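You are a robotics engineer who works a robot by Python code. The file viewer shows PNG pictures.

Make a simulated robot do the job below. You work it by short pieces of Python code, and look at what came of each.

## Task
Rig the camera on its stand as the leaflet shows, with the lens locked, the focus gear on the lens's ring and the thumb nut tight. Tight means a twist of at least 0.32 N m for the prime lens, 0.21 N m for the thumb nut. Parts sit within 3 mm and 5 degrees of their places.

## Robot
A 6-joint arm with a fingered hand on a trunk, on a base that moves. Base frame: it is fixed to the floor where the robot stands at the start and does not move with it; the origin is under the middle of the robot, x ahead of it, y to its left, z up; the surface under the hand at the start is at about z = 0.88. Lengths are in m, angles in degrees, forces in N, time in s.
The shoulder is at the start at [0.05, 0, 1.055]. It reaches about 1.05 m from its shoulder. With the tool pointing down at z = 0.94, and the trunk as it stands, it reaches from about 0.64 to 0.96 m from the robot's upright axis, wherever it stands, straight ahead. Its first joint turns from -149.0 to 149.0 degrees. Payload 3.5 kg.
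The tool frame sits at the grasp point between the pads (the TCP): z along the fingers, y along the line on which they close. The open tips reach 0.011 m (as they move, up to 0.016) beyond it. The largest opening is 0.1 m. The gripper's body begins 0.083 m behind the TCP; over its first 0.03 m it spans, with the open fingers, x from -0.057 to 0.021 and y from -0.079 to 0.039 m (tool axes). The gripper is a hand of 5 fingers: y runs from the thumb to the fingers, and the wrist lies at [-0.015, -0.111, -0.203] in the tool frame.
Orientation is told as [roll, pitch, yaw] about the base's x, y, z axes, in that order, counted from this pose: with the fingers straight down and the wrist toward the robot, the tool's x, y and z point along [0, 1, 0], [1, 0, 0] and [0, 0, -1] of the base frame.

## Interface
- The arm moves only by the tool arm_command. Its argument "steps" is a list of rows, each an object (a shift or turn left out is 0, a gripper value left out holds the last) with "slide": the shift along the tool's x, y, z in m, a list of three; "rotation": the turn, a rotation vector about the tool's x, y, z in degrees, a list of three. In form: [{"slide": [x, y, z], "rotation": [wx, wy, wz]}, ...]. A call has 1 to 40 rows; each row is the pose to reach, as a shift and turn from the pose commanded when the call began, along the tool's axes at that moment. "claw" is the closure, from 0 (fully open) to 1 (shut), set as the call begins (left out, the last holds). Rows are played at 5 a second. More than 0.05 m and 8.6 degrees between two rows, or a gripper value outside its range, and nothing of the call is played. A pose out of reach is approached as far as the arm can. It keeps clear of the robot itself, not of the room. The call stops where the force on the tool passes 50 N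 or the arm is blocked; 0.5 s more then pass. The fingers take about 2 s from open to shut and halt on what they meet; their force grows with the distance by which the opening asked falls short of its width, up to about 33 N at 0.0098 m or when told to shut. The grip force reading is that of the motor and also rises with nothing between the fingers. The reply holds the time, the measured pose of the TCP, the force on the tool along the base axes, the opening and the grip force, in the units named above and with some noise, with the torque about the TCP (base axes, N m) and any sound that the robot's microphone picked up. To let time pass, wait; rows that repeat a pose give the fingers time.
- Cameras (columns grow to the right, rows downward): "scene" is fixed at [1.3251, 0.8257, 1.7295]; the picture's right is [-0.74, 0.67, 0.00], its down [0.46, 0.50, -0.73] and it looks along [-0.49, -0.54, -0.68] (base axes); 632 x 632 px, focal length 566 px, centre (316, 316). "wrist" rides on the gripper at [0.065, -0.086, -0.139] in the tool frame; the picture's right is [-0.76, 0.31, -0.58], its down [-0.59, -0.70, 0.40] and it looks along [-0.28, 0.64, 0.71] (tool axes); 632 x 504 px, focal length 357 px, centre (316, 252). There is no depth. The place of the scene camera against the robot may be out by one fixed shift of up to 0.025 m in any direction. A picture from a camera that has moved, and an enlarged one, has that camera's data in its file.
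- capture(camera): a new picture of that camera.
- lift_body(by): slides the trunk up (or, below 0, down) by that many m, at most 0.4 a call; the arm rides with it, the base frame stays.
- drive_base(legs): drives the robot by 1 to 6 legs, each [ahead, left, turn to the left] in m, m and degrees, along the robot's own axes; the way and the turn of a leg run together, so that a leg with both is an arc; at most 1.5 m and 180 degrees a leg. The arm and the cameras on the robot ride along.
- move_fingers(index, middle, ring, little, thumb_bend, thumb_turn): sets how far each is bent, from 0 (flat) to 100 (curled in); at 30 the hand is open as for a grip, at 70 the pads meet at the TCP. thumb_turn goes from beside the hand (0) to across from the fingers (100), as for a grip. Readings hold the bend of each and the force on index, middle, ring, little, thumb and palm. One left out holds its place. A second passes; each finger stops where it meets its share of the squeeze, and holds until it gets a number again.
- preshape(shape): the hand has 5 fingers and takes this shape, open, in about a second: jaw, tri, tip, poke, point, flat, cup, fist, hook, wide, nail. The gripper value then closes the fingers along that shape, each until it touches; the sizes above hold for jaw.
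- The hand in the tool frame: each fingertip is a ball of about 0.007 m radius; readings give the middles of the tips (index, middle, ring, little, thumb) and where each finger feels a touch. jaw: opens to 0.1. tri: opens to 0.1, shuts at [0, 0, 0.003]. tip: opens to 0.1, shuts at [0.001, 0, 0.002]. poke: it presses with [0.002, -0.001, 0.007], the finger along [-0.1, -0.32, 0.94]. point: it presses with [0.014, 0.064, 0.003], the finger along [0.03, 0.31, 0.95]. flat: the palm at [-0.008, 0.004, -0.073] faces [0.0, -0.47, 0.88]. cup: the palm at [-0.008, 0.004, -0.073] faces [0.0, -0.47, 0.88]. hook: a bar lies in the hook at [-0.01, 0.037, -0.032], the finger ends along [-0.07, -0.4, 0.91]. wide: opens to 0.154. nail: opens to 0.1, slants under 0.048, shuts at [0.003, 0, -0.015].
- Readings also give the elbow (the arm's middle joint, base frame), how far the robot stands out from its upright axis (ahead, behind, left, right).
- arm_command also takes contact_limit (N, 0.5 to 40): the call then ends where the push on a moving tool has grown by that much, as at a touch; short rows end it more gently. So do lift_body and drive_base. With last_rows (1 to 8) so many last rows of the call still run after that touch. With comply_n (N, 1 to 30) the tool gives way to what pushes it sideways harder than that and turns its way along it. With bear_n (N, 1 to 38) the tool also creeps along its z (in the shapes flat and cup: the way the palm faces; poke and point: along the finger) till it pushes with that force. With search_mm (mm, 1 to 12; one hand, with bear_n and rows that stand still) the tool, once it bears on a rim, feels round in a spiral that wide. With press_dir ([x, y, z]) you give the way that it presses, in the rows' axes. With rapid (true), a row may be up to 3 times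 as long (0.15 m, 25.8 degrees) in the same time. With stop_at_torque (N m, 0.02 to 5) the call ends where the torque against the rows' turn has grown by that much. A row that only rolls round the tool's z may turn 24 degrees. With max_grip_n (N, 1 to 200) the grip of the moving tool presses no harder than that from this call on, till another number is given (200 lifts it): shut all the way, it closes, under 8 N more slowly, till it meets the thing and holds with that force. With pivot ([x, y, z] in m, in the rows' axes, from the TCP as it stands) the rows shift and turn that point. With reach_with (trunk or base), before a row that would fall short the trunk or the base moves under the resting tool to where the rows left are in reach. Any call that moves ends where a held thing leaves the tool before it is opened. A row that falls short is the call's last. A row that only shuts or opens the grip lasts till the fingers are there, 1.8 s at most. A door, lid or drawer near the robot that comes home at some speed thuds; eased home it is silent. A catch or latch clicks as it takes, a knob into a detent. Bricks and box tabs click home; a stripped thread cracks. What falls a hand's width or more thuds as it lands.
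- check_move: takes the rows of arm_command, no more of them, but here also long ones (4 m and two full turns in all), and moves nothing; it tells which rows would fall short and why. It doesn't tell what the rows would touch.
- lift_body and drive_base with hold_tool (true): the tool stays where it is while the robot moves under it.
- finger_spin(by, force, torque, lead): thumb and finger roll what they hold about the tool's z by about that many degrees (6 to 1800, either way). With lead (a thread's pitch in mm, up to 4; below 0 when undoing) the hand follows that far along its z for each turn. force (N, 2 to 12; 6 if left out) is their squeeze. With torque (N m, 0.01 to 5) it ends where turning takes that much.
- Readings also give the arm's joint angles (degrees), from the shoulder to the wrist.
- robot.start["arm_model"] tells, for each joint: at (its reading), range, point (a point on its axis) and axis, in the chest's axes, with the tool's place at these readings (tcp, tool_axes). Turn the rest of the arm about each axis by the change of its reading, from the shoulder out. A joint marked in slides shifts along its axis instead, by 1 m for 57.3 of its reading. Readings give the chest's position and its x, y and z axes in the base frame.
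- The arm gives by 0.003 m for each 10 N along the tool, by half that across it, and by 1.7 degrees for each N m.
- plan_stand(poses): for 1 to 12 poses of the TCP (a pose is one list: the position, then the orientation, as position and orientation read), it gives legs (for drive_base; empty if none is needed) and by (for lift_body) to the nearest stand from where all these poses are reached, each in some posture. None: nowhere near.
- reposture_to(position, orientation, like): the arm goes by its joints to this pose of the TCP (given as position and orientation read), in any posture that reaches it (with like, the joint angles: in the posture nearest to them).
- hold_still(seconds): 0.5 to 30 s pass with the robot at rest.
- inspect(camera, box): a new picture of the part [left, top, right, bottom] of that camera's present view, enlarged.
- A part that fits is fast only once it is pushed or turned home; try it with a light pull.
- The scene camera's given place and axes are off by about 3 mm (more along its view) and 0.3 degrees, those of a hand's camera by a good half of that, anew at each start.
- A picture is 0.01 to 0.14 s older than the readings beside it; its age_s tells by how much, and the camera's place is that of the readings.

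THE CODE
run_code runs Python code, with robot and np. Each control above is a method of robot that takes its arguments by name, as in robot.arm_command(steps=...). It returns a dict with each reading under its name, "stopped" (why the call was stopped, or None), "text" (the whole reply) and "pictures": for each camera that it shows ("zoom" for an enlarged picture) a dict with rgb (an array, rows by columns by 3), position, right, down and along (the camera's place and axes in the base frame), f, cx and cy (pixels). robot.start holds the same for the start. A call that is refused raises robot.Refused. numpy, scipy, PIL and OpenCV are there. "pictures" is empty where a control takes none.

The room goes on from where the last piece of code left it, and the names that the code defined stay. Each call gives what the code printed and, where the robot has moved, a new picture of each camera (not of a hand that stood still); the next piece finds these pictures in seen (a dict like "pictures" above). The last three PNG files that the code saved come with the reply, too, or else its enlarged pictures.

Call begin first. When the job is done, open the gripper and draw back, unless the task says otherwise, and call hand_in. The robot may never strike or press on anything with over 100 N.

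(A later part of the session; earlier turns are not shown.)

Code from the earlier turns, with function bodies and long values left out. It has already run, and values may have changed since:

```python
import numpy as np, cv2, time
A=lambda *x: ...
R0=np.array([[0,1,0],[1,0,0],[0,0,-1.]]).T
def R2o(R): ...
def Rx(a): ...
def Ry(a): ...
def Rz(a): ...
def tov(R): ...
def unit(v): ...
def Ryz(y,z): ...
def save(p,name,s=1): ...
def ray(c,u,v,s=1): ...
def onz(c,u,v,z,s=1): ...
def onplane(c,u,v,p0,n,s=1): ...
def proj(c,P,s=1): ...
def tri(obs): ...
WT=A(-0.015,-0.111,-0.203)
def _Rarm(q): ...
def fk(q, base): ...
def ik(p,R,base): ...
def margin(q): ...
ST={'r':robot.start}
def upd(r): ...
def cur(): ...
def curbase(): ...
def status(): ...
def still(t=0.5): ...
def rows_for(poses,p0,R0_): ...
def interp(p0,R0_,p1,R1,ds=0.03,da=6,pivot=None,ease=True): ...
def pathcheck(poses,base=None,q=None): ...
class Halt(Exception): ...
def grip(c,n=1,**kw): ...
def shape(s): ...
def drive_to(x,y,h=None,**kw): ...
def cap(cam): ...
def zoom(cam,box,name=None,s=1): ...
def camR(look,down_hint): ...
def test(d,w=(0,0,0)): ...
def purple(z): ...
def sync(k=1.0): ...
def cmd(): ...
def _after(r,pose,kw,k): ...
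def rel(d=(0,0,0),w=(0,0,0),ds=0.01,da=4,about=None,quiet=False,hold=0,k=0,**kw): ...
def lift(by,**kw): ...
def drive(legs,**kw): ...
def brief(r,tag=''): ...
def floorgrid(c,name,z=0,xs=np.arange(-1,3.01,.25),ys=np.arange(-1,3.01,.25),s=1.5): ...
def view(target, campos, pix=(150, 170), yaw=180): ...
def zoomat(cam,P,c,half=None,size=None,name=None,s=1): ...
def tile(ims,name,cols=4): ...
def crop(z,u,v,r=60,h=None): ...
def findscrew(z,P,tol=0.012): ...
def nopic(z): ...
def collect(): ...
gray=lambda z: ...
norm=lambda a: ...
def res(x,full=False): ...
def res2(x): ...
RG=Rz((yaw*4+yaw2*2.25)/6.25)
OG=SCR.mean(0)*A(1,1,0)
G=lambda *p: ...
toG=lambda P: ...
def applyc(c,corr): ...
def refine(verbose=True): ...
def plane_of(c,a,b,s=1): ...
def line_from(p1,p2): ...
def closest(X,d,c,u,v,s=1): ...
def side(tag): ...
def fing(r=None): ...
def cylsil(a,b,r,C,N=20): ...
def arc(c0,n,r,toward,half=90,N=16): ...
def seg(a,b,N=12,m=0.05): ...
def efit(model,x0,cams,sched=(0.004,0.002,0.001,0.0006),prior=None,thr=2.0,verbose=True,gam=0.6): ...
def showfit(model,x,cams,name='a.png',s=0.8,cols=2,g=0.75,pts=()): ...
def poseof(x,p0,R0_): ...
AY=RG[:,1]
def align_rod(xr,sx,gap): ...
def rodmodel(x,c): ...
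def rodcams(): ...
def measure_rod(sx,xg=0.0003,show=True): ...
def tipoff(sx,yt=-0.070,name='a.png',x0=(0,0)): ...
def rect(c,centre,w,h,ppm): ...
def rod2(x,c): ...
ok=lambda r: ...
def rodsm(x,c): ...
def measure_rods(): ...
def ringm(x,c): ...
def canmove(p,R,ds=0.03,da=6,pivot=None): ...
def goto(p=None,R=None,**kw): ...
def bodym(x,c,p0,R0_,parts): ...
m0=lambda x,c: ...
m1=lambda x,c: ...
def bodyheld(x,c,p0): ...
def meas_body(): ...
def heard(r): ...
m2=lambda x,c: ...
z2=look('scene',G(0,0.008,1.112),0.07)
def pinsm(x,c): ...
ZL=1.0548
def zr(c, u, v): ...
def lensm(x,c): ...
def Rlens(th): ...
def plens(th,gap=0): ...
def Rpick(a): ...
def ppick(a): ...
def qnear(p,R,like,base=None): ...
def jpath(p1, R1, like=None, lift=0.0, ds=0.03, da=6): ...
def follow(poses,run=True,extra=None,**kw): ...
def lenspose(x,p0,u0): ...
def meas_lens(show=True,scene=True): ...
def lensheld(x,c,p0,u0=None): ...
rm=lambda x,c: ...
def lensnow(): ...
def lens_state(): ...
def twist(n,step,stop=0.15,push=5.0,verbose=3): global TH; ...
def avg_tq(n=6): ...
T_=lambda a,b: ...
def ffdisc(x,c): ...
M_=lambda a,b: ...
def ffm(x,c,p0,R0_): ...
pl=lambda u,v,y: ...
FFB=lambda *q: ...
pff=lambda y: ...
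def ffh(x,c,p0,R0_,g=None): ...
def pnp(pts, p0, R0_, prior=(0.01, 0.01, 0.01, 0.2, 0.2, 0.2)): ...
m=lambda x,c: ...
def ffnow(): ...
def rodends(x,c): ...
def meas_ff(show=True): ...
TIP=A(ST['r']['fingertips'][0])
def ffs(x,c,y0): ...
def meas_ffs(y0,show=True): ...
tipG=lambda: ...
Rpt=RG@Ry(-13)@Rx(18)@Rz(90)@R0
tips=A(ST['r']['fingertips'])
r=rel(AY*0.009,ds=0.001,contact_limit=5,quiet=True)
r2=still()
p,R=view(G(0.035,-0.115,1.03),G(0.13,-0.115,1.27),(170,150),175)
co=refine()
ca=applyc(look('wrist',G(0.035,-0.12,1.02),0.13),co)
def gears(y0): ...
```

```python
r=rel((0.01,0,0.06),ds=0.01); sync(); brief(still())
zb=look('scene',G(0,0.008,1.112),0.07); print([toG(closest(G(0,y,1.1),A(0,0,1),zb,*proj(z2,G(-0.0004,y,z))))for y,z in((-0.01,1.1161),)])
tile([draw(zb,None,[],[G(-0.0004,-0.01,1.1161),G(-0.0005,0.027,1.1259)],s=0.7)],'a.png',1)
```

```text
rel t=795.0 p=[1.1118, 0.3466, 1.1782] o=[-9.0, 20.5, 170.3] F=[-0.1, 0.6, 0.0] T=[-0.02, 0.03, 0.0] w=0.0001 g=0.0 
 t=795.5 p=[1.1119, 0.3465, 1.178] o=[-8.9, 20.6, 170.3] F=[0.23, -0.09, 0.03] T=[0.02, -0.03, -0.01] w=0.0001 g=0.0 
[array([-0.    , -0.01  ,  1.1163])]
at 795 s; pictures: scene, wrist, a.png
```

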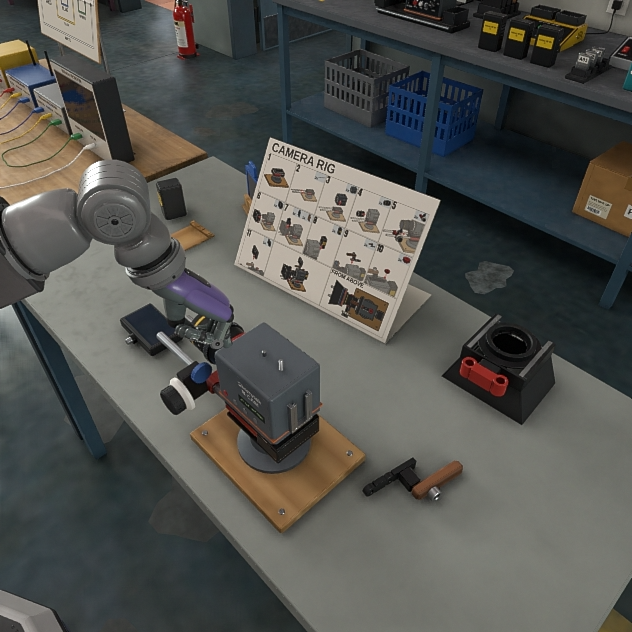

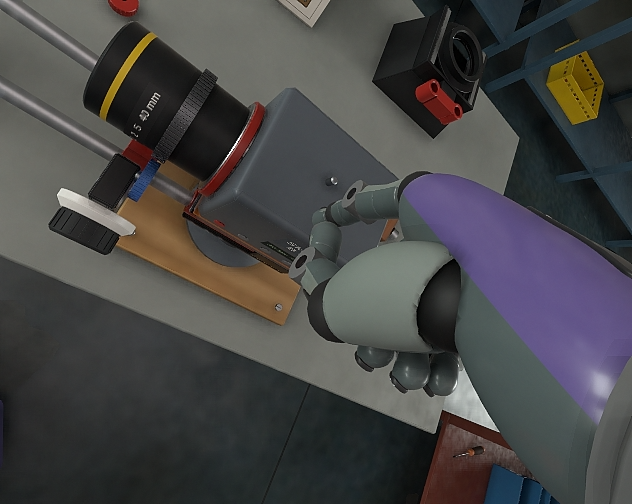

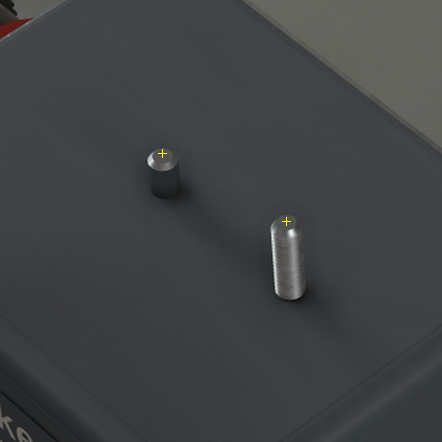

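```python
import inspect as _insp
import os
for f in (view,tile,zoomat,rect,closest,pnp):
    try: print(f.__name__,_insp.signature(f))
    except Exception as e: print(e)
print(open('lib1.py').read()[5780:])
c=cap('scene'); save(c,'a.png',1.5)
z=look('scene',A(0.6,0.54,0.93),0.28,'b.png',1.3)
status(); print(cur()[0],R2o(cur()[1]))
```

```text
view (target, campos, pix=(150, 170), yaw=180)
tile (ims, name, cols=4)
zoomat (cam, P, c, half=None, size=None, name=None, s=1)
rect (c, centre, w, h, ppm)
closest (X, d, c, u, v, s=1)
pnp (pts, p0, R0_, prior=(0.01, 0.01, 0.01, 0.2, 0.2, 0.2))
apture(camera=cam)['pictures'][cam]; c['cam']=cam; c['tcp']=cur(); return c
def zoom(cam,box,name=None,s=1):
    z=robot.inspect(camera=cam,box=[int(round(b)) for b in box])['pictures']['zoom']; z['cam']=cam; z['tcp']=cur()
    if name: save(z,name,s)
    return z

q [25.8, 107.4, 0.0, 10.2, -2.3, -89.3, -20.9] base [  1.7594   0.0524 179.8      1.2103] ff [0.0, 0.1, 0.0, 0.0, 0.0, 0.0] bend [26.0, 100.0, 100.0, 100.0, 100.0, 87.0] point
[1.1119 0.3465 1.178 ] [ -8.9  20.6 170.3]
at 795 s; pictures: a.png, b.png
```

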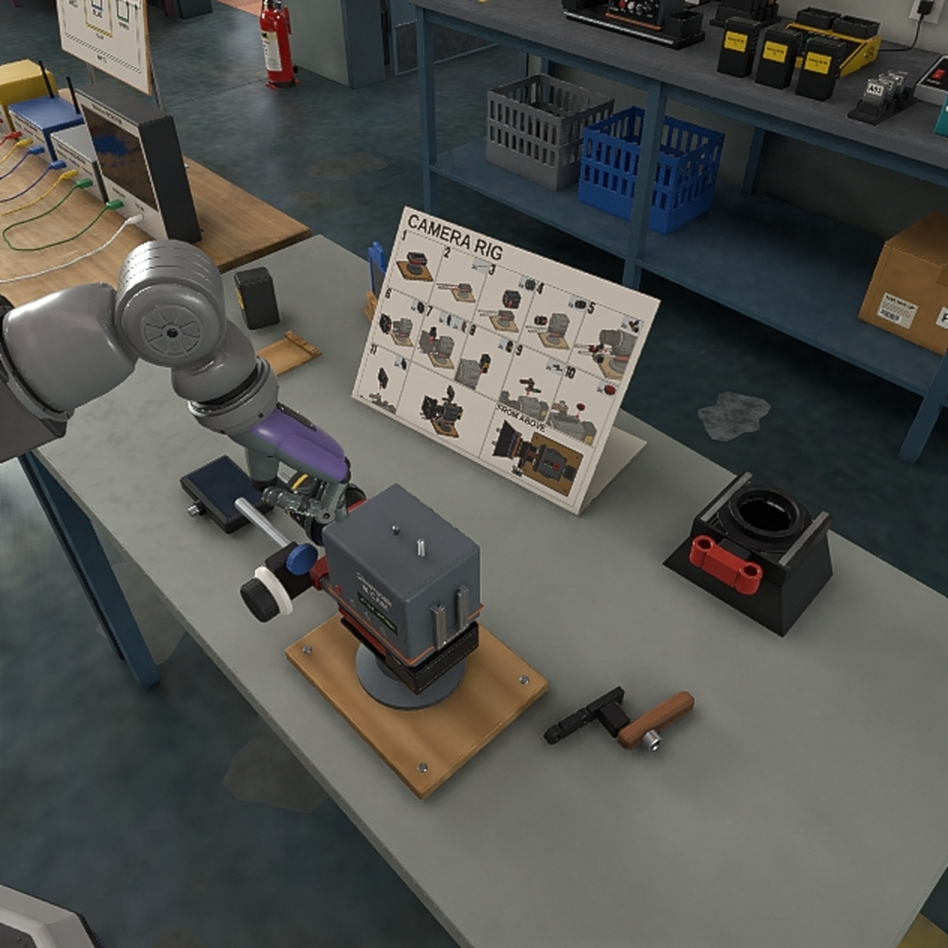

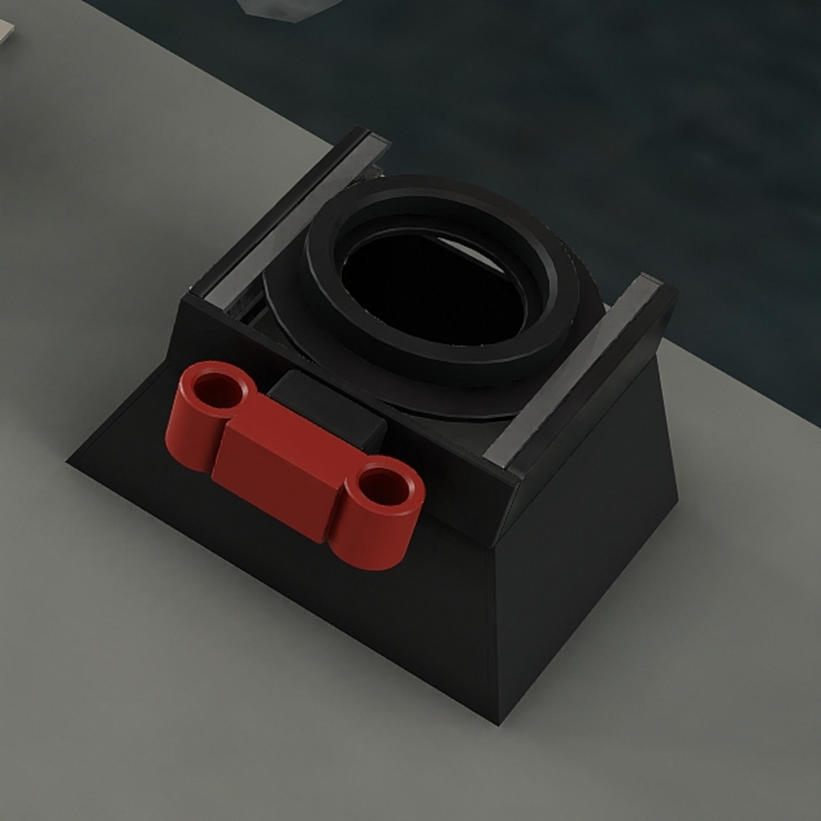

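```python
ims=[]
for (u,v) in [(395,330),(438,347),(474,368),(524,398),(575,415),(382,390)]:
    u/=1.5; v/=1.5
    z=zoom('scene',[u-24,v-24,u+24,v+24]); ims.append(cv2.resize(z['rgb'].astype(np.uint8),(480,480),interpolation=cv2.INTER_CUBIC))
tile(ims,'a.png',3)
z=zoom('scene',[270,245,320,295],'b.png',1.2)
z=zoom('scene',[322,270,398,346],'c.png',1.4)
print([f for f in os.listdir('.') if f.endswith('.png')])
```

```text
['leaf.png', 'a.png', 'v1.png', 'c.png', 'm.png', 'b.png']
at 795 s; pictures: a.png, b.png, c.png
```

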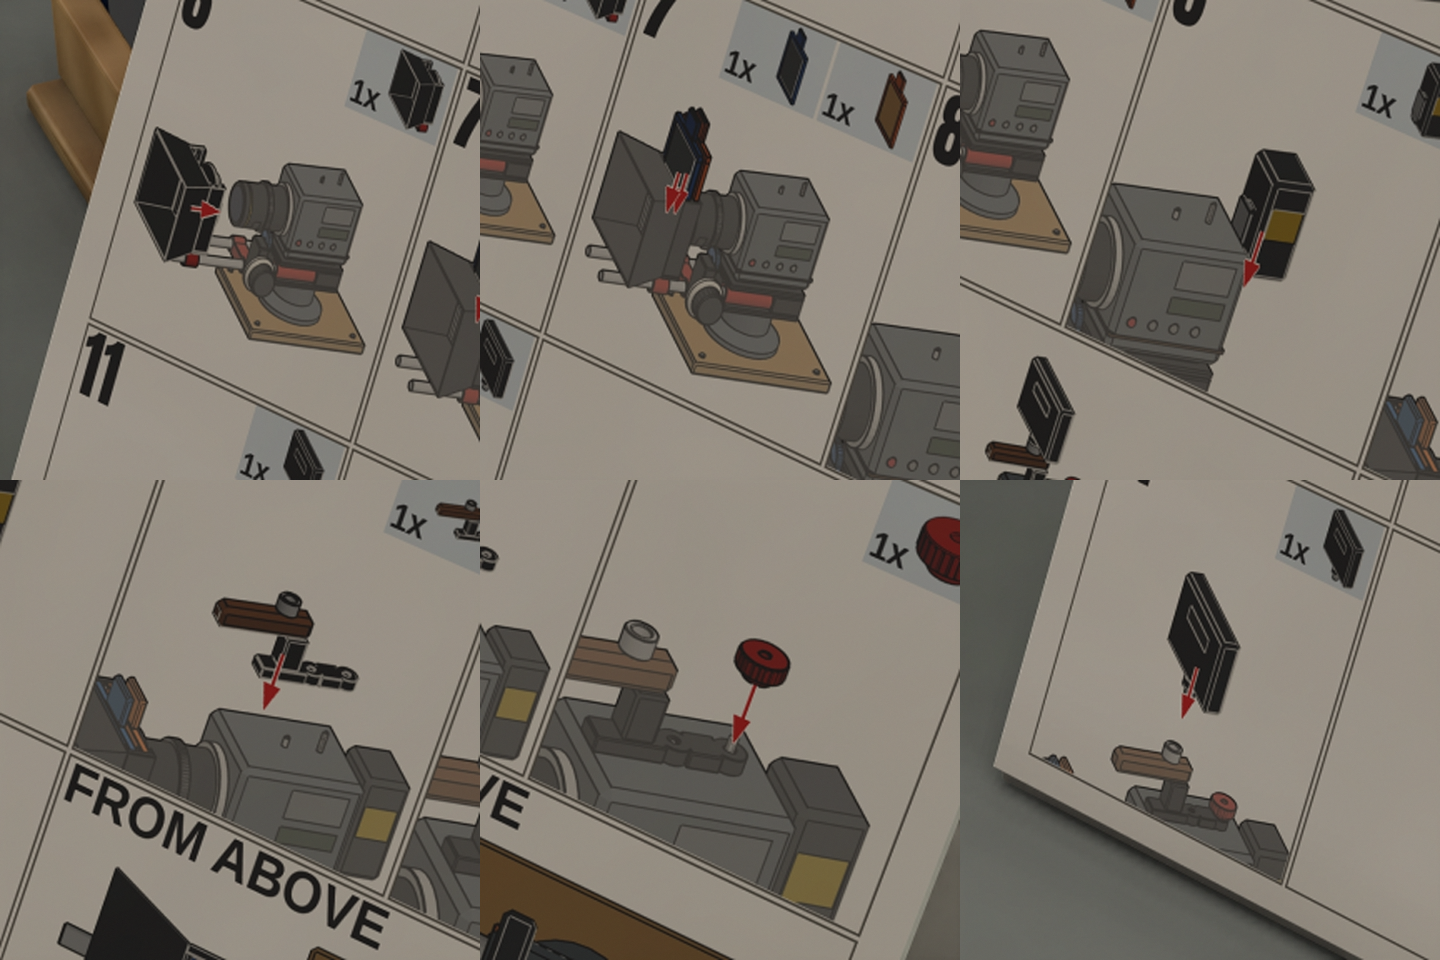

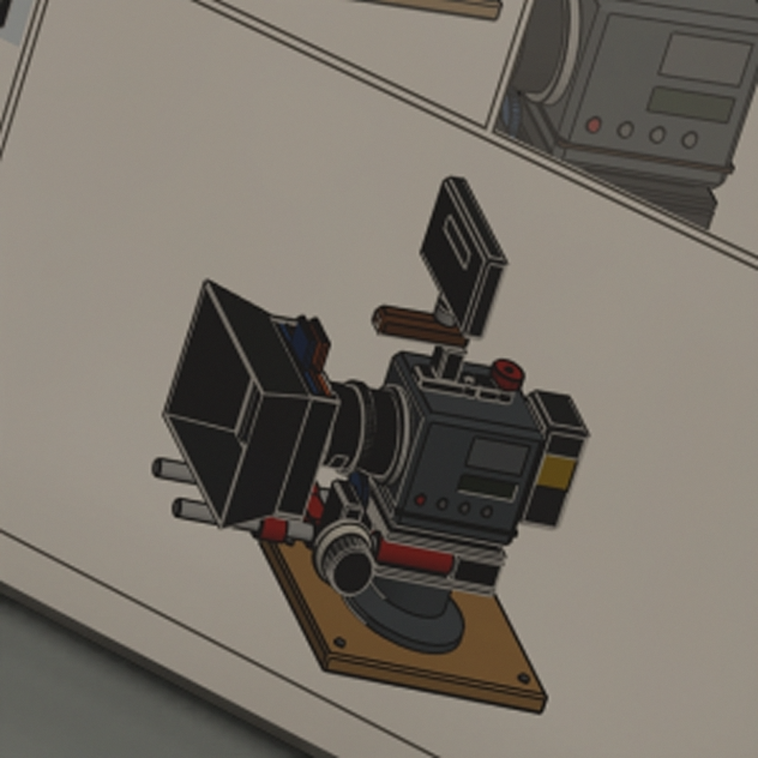

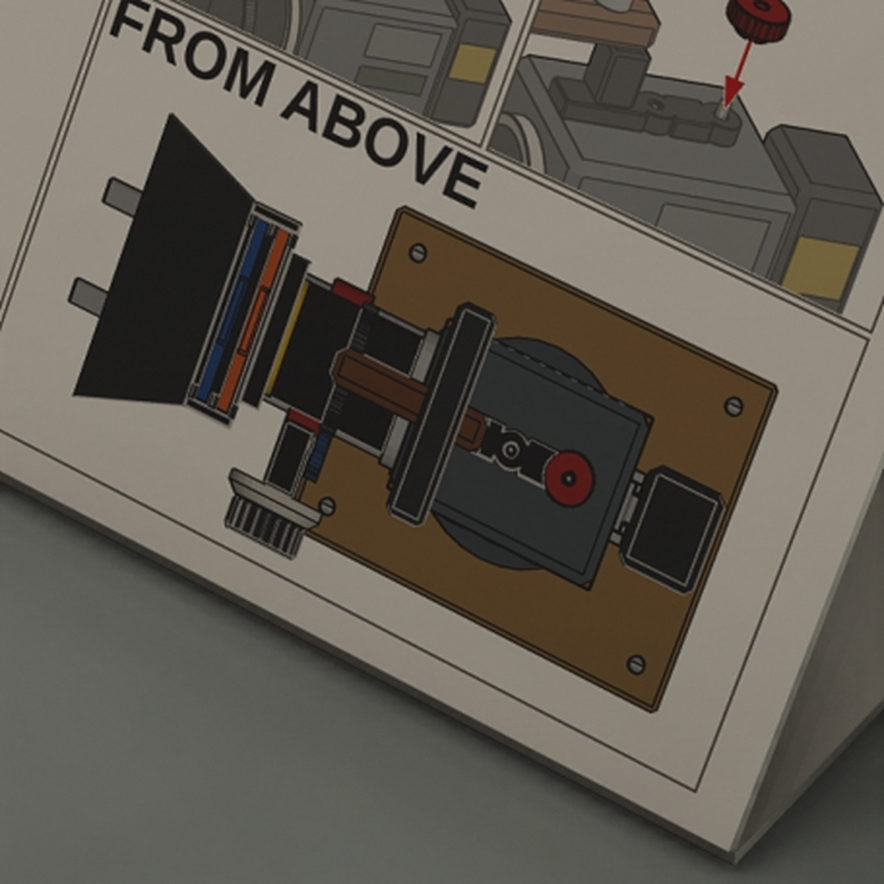

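```python
src='''
import itertools
I3=np.eye(3)
OBS={}
def addbox(name,c0,R,lo,hi): OBS[name]=(A(c0),R,A(lo),A(hi))
addbox('table',(0,0,0),I3,(0.45,-0.62,0.82),(1.15,0.88,0.880))
addbox('board',OG,RG,(-0.09,-0.10,0.88),(0.09,0.115,0.897))
addbox('stand',OG,RG,(-0.052,-0.07,0.88),(0.052,0.07,1.01))
addbox('body',OG,RG,(-0.052,-0.08,1.0),(0.052,0.069,1.108))
addbox('pins',OG,RG,(-0.004,-0.014,1.1),(0.004,0.031,1.127))
addbox('lens',OG,RG,(-0.036,-0.169,1.018),(0.036,-0.08,1.091))
addbox('rods',OG,RG,(-0.038,-0.29,0.958),(0.038,0,0.976))
addbox('ff',OG,RG,(-0.045,-0.155,0.95),(0.111,-0.102,1.035))
_a,_b,_c=A(0.683,0.323,0.885),A(0.757,-0.090,0.885),A(0.537,0.296,1.143)
_x=unit(_b-_a); _y=unit((_c-_a)-_x*((_c-_a)@_x)); addbox('leaflet',_a,np.array([_x,_y,np.cross(_x,_y)]).T,(0,0,-0.006),(0.42,0.30,0.006))
_y2=np.cross([0,0,1],_x); addbox('leafbase',_a,np.array([_x,_y2,[0,0,1]]).T,(0,-0.20,-0.01),(0.42,0,0.01))
addbox('matte',(0.585,0.53,0.88),Rz(5),(-0.07,-0.087,0),(0.105,0.087,0.112))
addbox('rack',(0.55,-0.28,0.88),I3,(-0.05,-0.08,0),(0.05,0.08,0.15))
addbox('battery',(0.74,-0.38,0.88),I3,(-0.045,-0.045,0),(0.045,0.045,0.10))
addbox('cradle',(0.82,-0.26,0.88),I3,(-0.09,-0.09,0),(0.09,0.09,0.03))
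addbox('handle',(0.88,0.565,0.88),I3,(-0.08,-0.07,0),(0.08,0.07,0.025))
addbox('monitor',(1.015,-0.02,0.88),I3,(-0.04,-0.065,0),(0.065,0.065,0.025))
addbox('nut',(0.852,0.133,0.88),I3,(-0.016,-0.016,0),(0.016,0.016,0.016))
def sdf(P,o):
    c,R,lo,hi=o; q=(P-c)@R; d=np.maximum(lo-q,q-hi); return np.linalg.norm(np.maximum(d,0),axis=-1)+np.minimum(d.max(-1),0)
def handspheres(tips=None):
    S=[]
    tips=np.array(TIPS() if tips is None else tips)
    kn=np.array([[0.010,0.030,-0.072],[-0.009,0.030,-0.070],[-0.028,0.028,-0.072],[-0.046,0.024,-0.078],[0.005,-0.040,-0.095]])
    for i,(t,k) in enumerate(zip(tips,kn)):
        out=A(0,0.012 if i<4 else -0.008,0)
        for s in np.linspace(0,1,7): S.append([*(k+(t-k)*s+out*np.sin(np.pi*s)),0.007+0.004*(1-s)])
    for x in(-0.043,-0.018,0.007):
        for s in np.linspace(0,1,5): S.append([x,0.022-0.085*s,-0.078-0.052*s,0.017])
    for s in np.linspace(0,1,4): S.append([*(A(-0.015,-0.062,-0.137)*(1-s)+WT*s),0.044+0.02*s])
    S.append([0.068,-0.092,-0.146,0.028]); S.append([0.04,-0.09,-0.16,0.025])
    return np.array(S)
def TIPS():
    t=ST['r']['fingertips']
    if isinstance(t,dict): t=list(t.values())
    t=np.array(t,float)
    if np.abs(t).max()>0.2: p,R=cur(); t=(t-p)@R
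    return t
HELD={'S':None}
def clearance(poses,base=None,tips=None,held='cur'):
    base=curbase() if base is None else base; S=handspheres(tips); out={}
    H=HELD['S'] if isinstance(held,str) else held
    sh=A(base[0],base[1],base[3])+Rz(base[2])@A(0.05,0,0)
    for p,R in poses:
        w=p+R@WT; P=np.vstack([p+S[:,:3]@R.T,[w+(sh-w)*s for s in np.linspace(0,1,16)]]); r=np.r_[S[:,3],np.linspace(0.062,0.085,16)]
        n=len(r)
        if H is not None: P=np.vstack([P,p+H[:,:3]@R.T]); r=np.r_[r,H[:,3]]
        for k,o in OBS.items():
            d=sdf(P,o)-r; i=d.argmin()
            if k not in out or d[i]<out[k][0]: out[k]=(d[i],'finger%d'%(i//7) if i<35 else 'palm' if i<50 else 'wrist' if i<54 else 'cam' if i<56 else 'arm' if i<n else 'held')
    return out
def showclr(cl,lim=0.04): return {k:(int(round(v[0]*1000)),v[1]) for k,v in sorted(cl.items(),key=lambda kv:kv[1][0]) if v[0]<lim}
def guard(poses,ok=(),mind=0.008):
    cl=clearance(poses); bad={k:v for k,v in cl.items() if v[0]<mind and k not in ok}
    if bad: raise Halt('clearance '+str(showclr(bad)))
if 'goto_nc' not in globals(): goto_nc=goto; follow_nc=follow
def goto(p=None,R=None,ok=(),mind=0.008,**kw):
    p0,Rc=cmd(); p=p0 if p is None else A(p); R=Rc if R is None else R
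    guard(interp(p0,Rc,p,R,0.01,3,kw.get('pivot'),ease=False),ok,mind)
    return goto_nc(p,R,**kw)
def follow(poses,ok=(),mind=0.008,**kw):
    print(showclr(clearance(poses)))
    if kw.get('run',True): guard(poses,ok,mind)
    return follow_nc(poses,**kw)
'''
open('lib9.py','w').write(src); exec(src)
print(ST['r']['fingertips']); print(TIPS())
print(showclr(clearance([cur()]),0.1))
print(ST['r']['text'])
```

```text
[[0.0139, 0.0621, -0.0039], [-0.0089, -0.0195, -0.0455], [-0.0233, -0.021, -0.0513], [-0.0335, -0.0188, -0.0544], [0.0182, 0.0306, -0.0246]]
[[ 0.0139  0.0621 -0.0039]
 [-0.0089 -0.0195 -0.0455]
 [-0.0233 -0.021  -0.0513]
 [-0.0335 -0.0188 -0.0544]
 [ 0.0182  0.0306 -0.0246]]
{'body': (43, 'finger0'), 'pins': (48, 'finger0'), 'lens': (79, 'finger0')}
t: 795.5
position: [1.1119, 0.3465, 1.178]
orientation: [-8.9, 20.6, 170.3]
contact_force: [0.8, 0.1, -0.2]
mean force: [0.23, -0.09, 0.03]
torque: [0.02, -0.03, -0.01]
gripper_width: 0.0001
finger_force: 0.0
shape: point
bend: [26.0, 100.0, 100.0, 100.0, 100.0, 87.0]
finger forces: [0.0, 0.1, 0.0, 0.0, 0.0, 0.0]
fingertips: [[0.0139, 0.0621, -0.0039], [-0.0089, -0.0195, -0.0455], [-0.0233, -0.021, -0.0513], [-0.0335, -0.0188, -0.0544], [0.0182, 0.0306, -0.0246]]
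joint angles: [25.8, 107.4, 0.0, 10.2, -2.3, -89.3, -20.9]
elbow: [1.2308, 0.2837, 1.3763]
trunk travel left (down, up): [-0.706, 0.004]
robot x, y, heading: [1.7594, 0.0524, 179.8]
stands out: [0.719, 0.336, 0.316, 0.353]
chest position: [1.7583, 0.0491, 1.2103]
chest axes: [[-1.0, 0.0006, -0.0008], [-0.0006, -1.0, 0.0], [-0.0008, 0.0, 1.0]]
at 795 s; pictures: none, as the robot has not moved
```

```python
p,R=cmd()
goto(p+A(0.02,0,0.10),R)
c=cap('scene')
Rv=Ryz(c['right'],c['down'])
pv=A(1.08,0.47,1.33)
for b in [curbase(),A(1.70,0.3,180,1.21)]:
    print([ (q.round(0),round(margin(q),1)) for q in ik(pv,Rv,b)])
shape('wide')
goto(pv,Rv)
r=grip(0.2,n=2); print(r['fingertips'],r['bend'])
z=look('scene',pv-0.05*Rv[:,2],0.24,'a.png',1.4)
```

```text
goto t=797.1 p=[1.1327, 0.3463, 1.2785] o=[-9.1, 20.5, 170.3] F=[0.3, 0.1, -1.0] T=[0.0, -0.03, 0.0] w=0.0001 g=0.0 
[(array([ 21., 112.,   0.,  15., -47., -83.,  -1.]), np.float64(17.6)), (array([ 21., 112.,   0.,  15., 133.,  83., 179.]), np.float64(-6.7))]
[(array([   0.,  116.,    0.,    9.,  -55., -101.,    8.]), np.float64(14.5)), (array([   0.,  116.,    0.,    9.,  125.,  101., -172.]), np.float64(0.1))]
goto t=801.2 p=[1.0812, 0.4683, 1.3294] o=[-43.3, -0.1, 138.0] F=[-0.3, 0.3, 0.2] T=[-0.01, 0.0, 0.02] w=0.1531 g=0.0 
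grip t=802.8 p=[1.0811, 0.4683, 1.3295] o=[-43.3, -0.1, 138.0] F=[-0.06, 0.06, -0.09] T=[0.02, -0.04, 0.0] w=0.1226 g=0.0 
  ff [0.1, 0.0, 0.0, 0.0, 0.0, 0.0]
[[0.0056, 0.0671, -0.0068], [-0.011, 0.0685, -0.0034], [-0.0285, 0.0693, -0.0073], [-0.0427, 0.0648, -0.03], [-0.0005, -0.0688, -0.0029]] [24.0, 24.0, 22.0, 15.0, 0.0, 100.0]
at 803 s; pictures: scene, wrist, a.png
```

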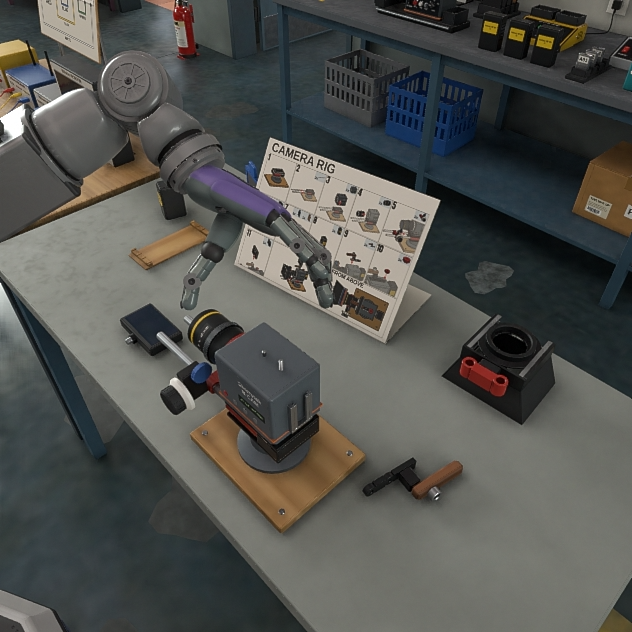

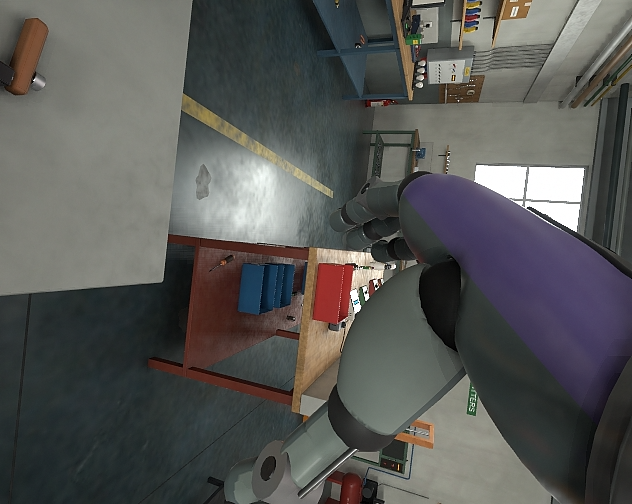

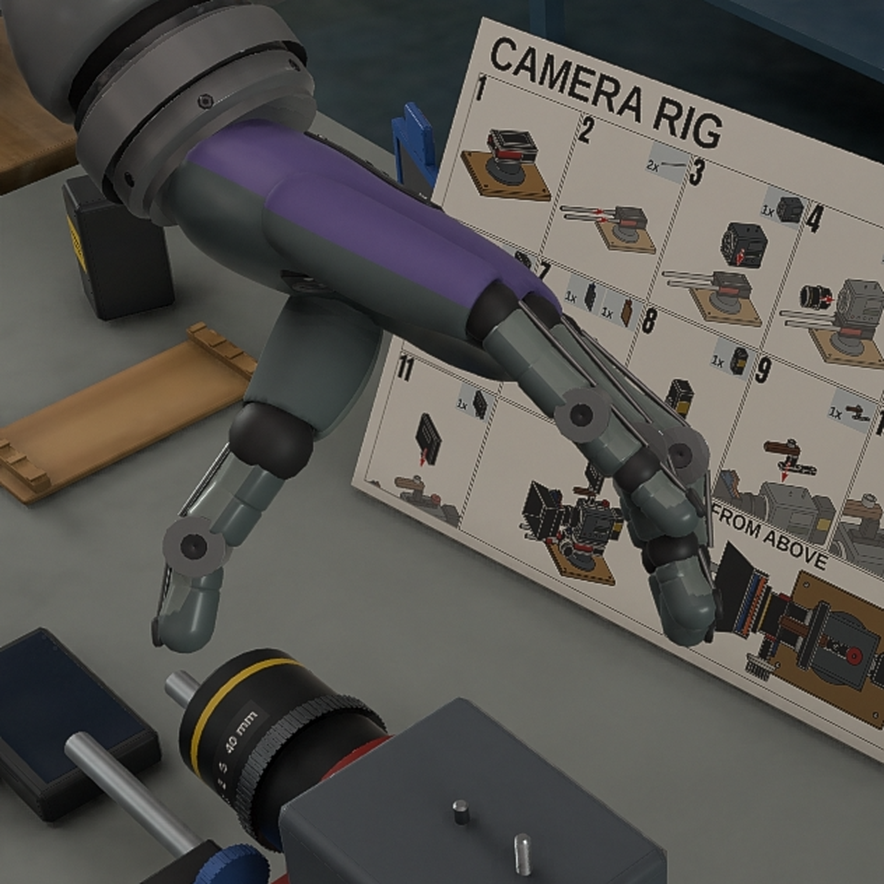

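```python
th=30
def RM2tool(RM,th):
    t=np.radians(th); return RM@Ryz([1,0,0],[0,-np.cos(t),-np.sin(t)])
RMt=Rz(5)@np.array([[0,-1,0],[0,0,1],[-1,0,0.]]).T
Rp=RM2tool(RMt,th); pp=A(0.585,0.53,0.965)
Rr=RM2tool(RG,th)
WIDE=np.array(ST['r']['fingertips'])
for b in [(-0.1,0.65,0,1.21),(-0.05,0.65,0,1.21),(0.0,0.4,0,1.21),(-0.1,0.8,-10,1.21),(0.0,1.0,-40,1.21)]:
    q=max(ik(pp,Rp,A(b)),key=margin); print('pick',b,q.round(0),round(margin(q),1),showclr(clearance([(pp,Rp)],A(b))))
for b in [(0.17,0.55,0,1.21),(0.17,0.65,0,1.21),(0.12,0.5,0,1.21),(0.15,0.45,0,1.21)]:
    for y in(-0.32,-0.24):
        pr=G(0,y,1.06); q=max(ik(pr,Rr,A(b)),key=margin); print('place',b,y,q.round(0),round(margin(q),1),showclr(clearance([(pr,Rr)],A(b))))
floorgrid(cap('scene'),'a.png',xs=np.arange(-2,2,.25),ys=np.arange(-1,2,.25))
```

```text
pick (-0.1, 0.65, 0, 1.21) [  2.  81.   0.   2. -42. -55. 109.] 8.6 {'matte': (-27, 'finger1')}
pick (-0.05, 0.65, 0, 1.21) [  2.  81.   0.  -1. -42. -55. 110.] -2.7 {'matte': (-27, 'finger1')}
pick (0.0, 0.4, 0, 1.21) [-29.  81.   0.  -0. -47. -77. 134.] -0.5 {'matte': (-27, 'finger1')}
pick (-0.1, 0.8, -10, 1.21) [  7.  82.   0.   4. -34. -46.  94.] 14.3 {'matte': (-27, 'finger1')}
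pick (0.0, 1.0, -40, 1.21) [ -1.  82.   0.   4. -15. -37.  65.] 15.3 {'matte': (-27, 'finger1')}
place (0.17, 0.55, 0, 1.21) -0.32 [ 27.  87.   0.  16. -42. -29. -24.] 12.5 {'leaflet': (21, 'arm'), 'lens': (25, 'wrist'), 'ff': (33, 'cam')}
place (0.17, 0.55, 0, 1.21) -0.24 [ 21.  87.   0.  14. -49. -33. -16.] 20.4 {'lens': (-15, 'palm'), 'body': (9, 'wrist'), 'ff': (37, 'cam')}
place (0.17, 0.65, 0, 1.21) -0.32 [ 33.  87.   0.  19. -33. -25. -35.] 1.2 {'lens': (25, 'wrist'), 'ff': (33, 'cam')}
place (0.17, 0.65, 0, 1.21) -0.24 [ 28.  87.   0.  16. -40. -28. -26.] 10.9 {'lens': (-15, 'palm'), 'body': (9, 'wrist'), 'ff': (37, 'cam')}
place (0.12, 0.5, 0, 1.21) -0.32 [ 22.  87.   0.  17. -48. -33. -17.] 6.8 {'leaflet': (-5, 'arm'), 'lens': (25, 'wrist'), 'ff': (33, 'cam')}
place (0.12, 0.5, 0, 1.21) -0.24 [ 16.  87.   0.  16. -53. -37. -11.] 13.1 {'lens': (-15, 'palm'), 'body': (9, 'wrist'), 'leaflet': (30, 'arm'), 'ff': (37, 'cam')}
place (0.15, 0.45, 0, 1.21) -0.32 [ 19.  87.   0.  15. -51. -35. -14.] 17.2 {'leaflet': (-14, 'arm'), 'lens': (25, 'wrist'), 'ff': (33, 'cam')}
place (0.15, 0.45, 0, 1.21) -0.24 [ 13.  87.   0.  13. -55. -39.  -7.] 22.6 {'lens': (-15, 'palm'), 'body': (9, 'wrist'), 'leaflet': (13, 'arm'), 'ff': (37, 'cam')}
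at 803 s; pictures: a.png
```

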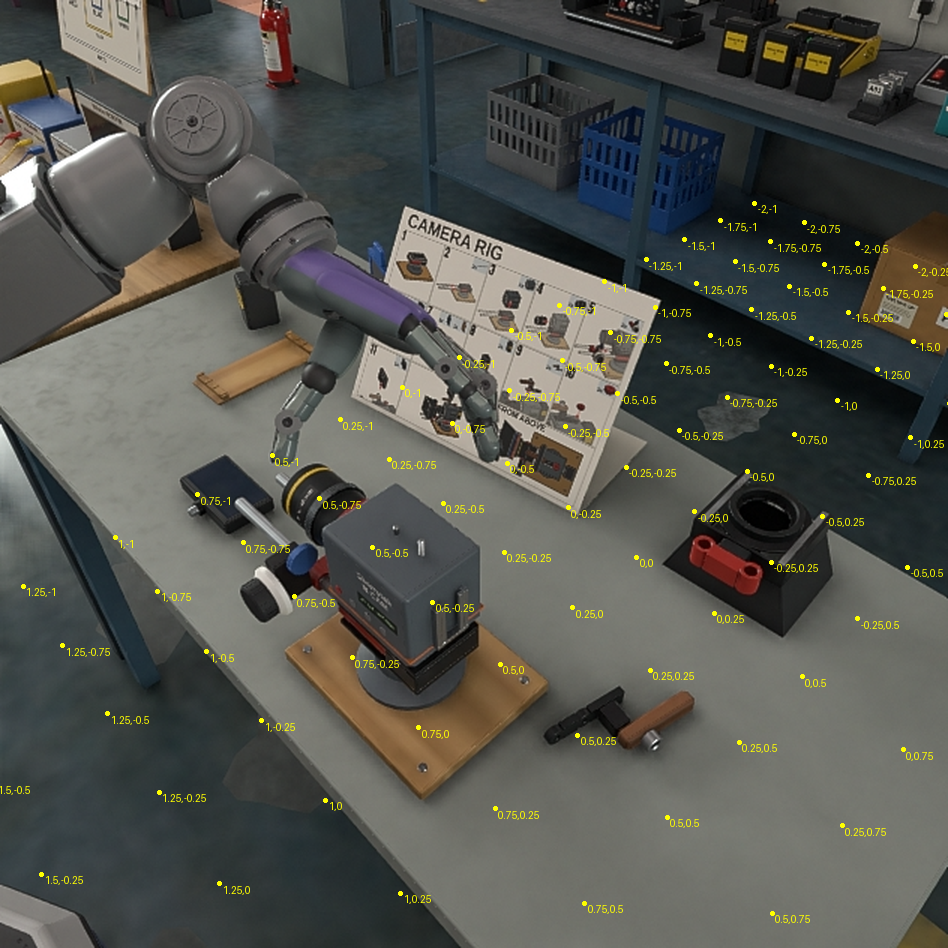

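```python
shape('jaw')
goto(A(1.05,0.10,1.30),Rz(180)@Ry(-25)@R0)
status()
drive_to(1.72,1.30)
drive([[0.6,0,0]])
```

```text
goto t=807.7 p=[1.0491, 0.0995, 1.2999] o=[-0.2, -24.8, -180.1] F=[1.2, -0.5, 0.2] T=[0.02, 0.01, -0.02] w=0.0992 g=0.0 
q [7.8, 115.5, 0.0, 2.7, 8.4, -54.0, -8.8] base [  1.7594   0.0524 179.8      1.2104] ff [0.1, 0.0, 0.0, 0.0, 0.0, 0.0] bend [31.0, 30.0, 30.0, 30.0, 28.0, 98.0] jaw
drive t=814.1 p=[1.0031, 1.3441, 1.3012] o=[-0.1, -24.9, -179.7] F=[0.1, -0.5, -0.8] T=[0.01, -0.01, -0.01] w=0.0992 g=0.0 
  base [   1.7085    1.3002 -179.4       1.2096]
drive t=818.0 p=[0.4044, 1.3428, 1.2995] o=[-0.2, -24.8, -179.8] F=[0.5, 0.4, -0.2] T=[0.01, 0.03, -0.01] w=0.0992 g=0.0 
  base [   1.1147    1.2964 -180.        1.2116]
at 818 s; pictures: scene, wrist
```

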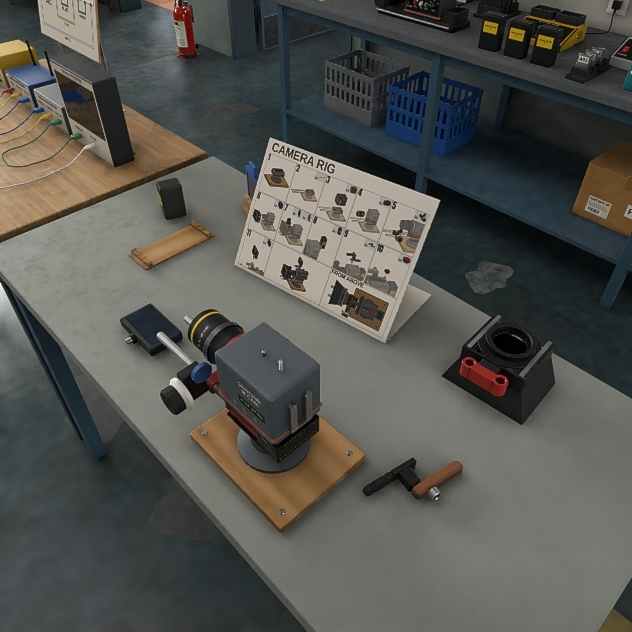

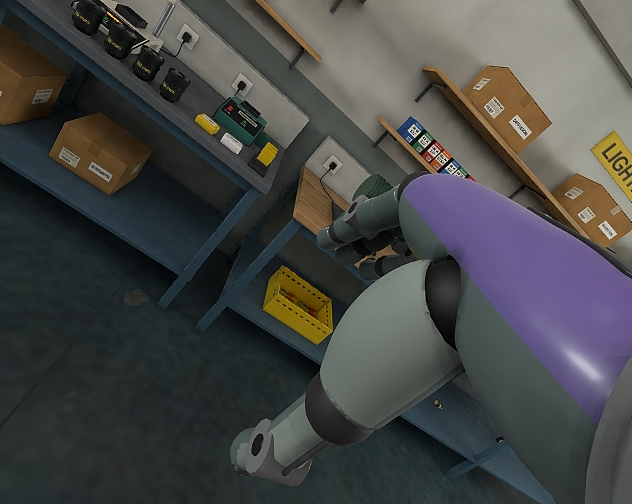

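```python
drive([[0.45,0,0],[0,0,90]])
MB0=A(0.60,0.535,0.96)
for campos,yaw in [((0.72,0.72,1.25),-90),((0.78,0.60,1.22),-110),((0.50,0.70,1.22),-60)]:
    p,R=view(MB0,A(campos),yaw=yaw); q=max(ik(p,R,curbase()),key=margin); print(p,R2o(R).round(0),q.round(0),round(margin(q),1),showclr(clearance([(p,R)]),0.08))
```

```text
drive t=824.7 p=[0.613, 0.5855, 1.2991] o=[-0.2, -24.9, -90.0] F=[-0.4, 0.1, -0.4] T=[0.01, 0.0, 0.02] w=0.0992 g=0.1 
  base [  0.664    1.295  -90.       1.2113]
[0.5836 0.6715 1.1532] [ -24.    0. -107.] [ -2. 105.   0.   2. -32. -76.  11.] 6.4 {}
[0.6308 0.6273 1.1345] [ -32.    4. -133.] [-10. 100.   0.   9. -45. -98.  33.] 17.5 {}
[0.4605 0.5854 1.095 ] [ -8.  -0. -66.] [ 23.  98.   0.   7.  24. -68. -53.] 29.4 {}
at 825 s; pictures: scene, wrist
```

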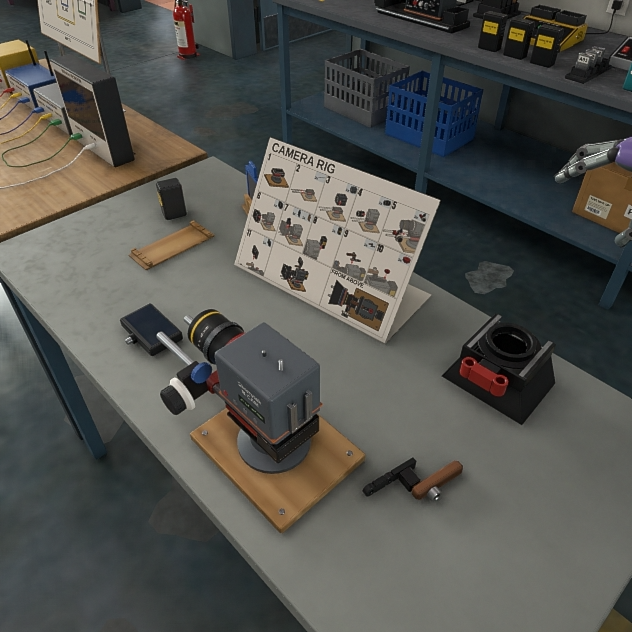

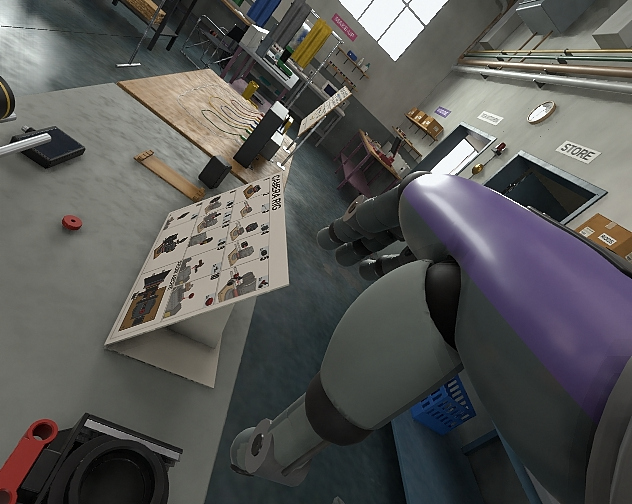

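```python
MV=[]
for campos,yaw in [((0.78,0.60,1.22),-110),((0.66,0.76,1.20),-90),((0.46,0.66,1.22),-55)]:
    p,R=view(MB0,A(campos),yaw=yaw); goto(p,R); still(0.5)
    MV.append(look('wrist',MB0-A(0,0,0.015),0.24))
MV.append(look('scene',MB0-A(0,0,0.015),0.24))
tile([draw(bright(c,0.6),None) for c in MV],'a.png',2)
print([c['rgb'].shape for c in MV])
```

```text
goto t=827.6 p=[0.632, 0.626, 1.1359] o=[-32.7, 4.3, -133.1] F=[0.0, 0.2, 0.1] T=[0.01, 0.0, 0.01] w=0.0992 g=0.0 
Traceback (most recent call last):
  File "code130", line 3, in <module>
    p,R=view(MB0,A(campos),yaw=yaw); goto(p,R); still(0.5)
                                     ~~~~^^^^^
Halt: check_move: row 6, 7 (row 6: joint 3 at its end (1 is at the shoulder); short by 0.012 m and 4.0 degrees; the last pose is in reach with the trunk moved by -0.15 m; with reach_with the robot looks for a place from which the rows are in reach)
at 828 s; pictures: scene, wrist, 1100_zoom.png
```

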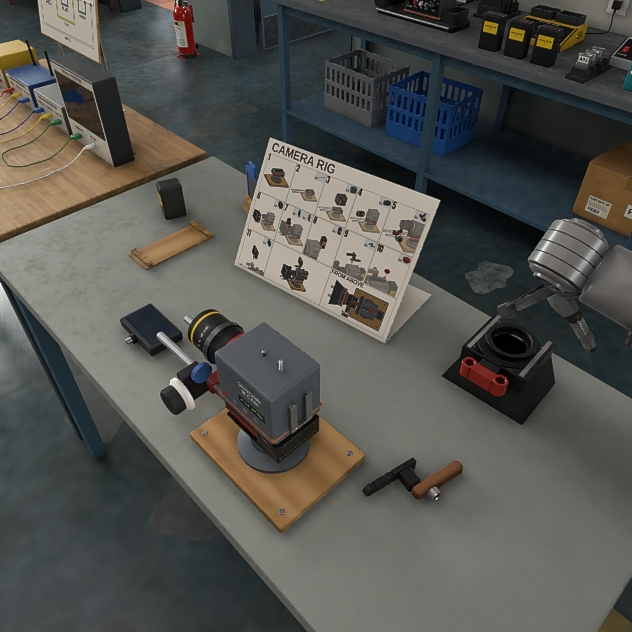

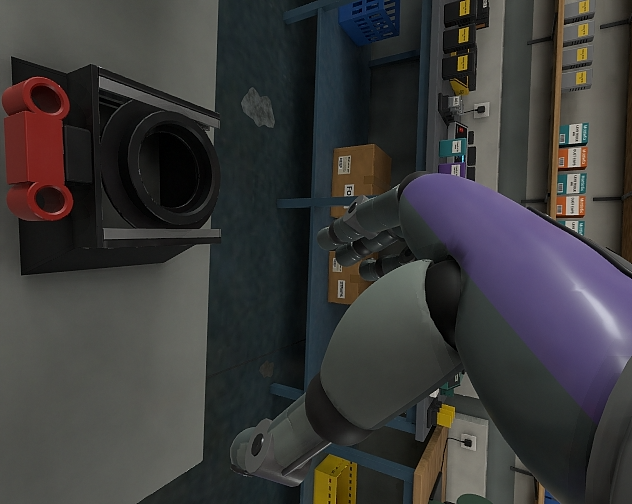

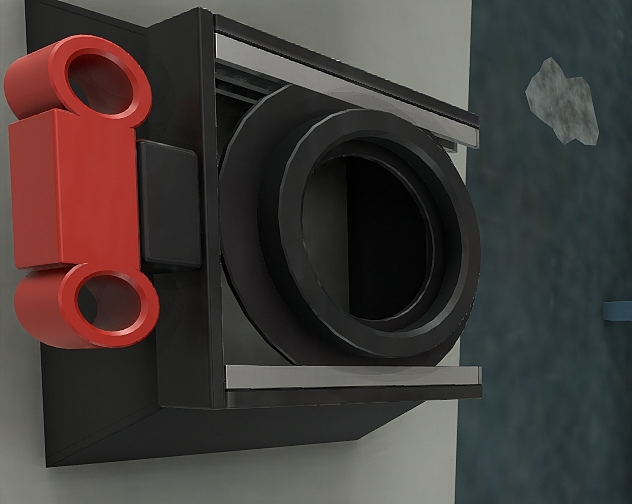

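```python
for campos,yaw in [((0.66,0.58,1.25),-100),((0.45,0.62,1.22),-50)]:
    p,R=view(MB0,A(campos),yaw=yaw); goto(p,R); still(0.5)
    MV.append(look('wrist',MB0-A(0,0,0.015),0.22))
goto(A(0.5,0.6,1.28),Rz(-80)@Ry(-15)@R0)
MV.append(look('scene',MB0-A(0,0,0.015),0.22))
tile([draw(bright(c,0.6),None) for c in MV],'a.png',2)
print([c['rgb'].shape for c in MV])
```

```text
goto t=830.8 p=[0.5425, 0.5866, 1.1223] o=[-21.7, 23.5, -112.7] F=[0.1, -0.4, -0.1] T=[-0.01, 0.01, -0.01] w=0.0992 g=0.0 
goto t=834.4 p=[0.4521, 0.5178, 1.0777] o=[0.5, 4.4, -48.8] F=[0.3, 0.2, -0.3] T=[-0.01, 0.01, 0.01] w=0.0992 g=0.1 
goto t=837.4 p=[0.5009, 0.6004, 1.2799] o=[-0.2, -14.7, -80.0] F=[0.7, -0.5, -0.9] T=[0.0, -0.02, 0.01] w=0.0992 g=0.0 
[(504, 632, 3), (504, 632, 3), (504, 632, 3), (632, 632, 3)]
at 837 s; pictures: scene, wrist, a.png
```

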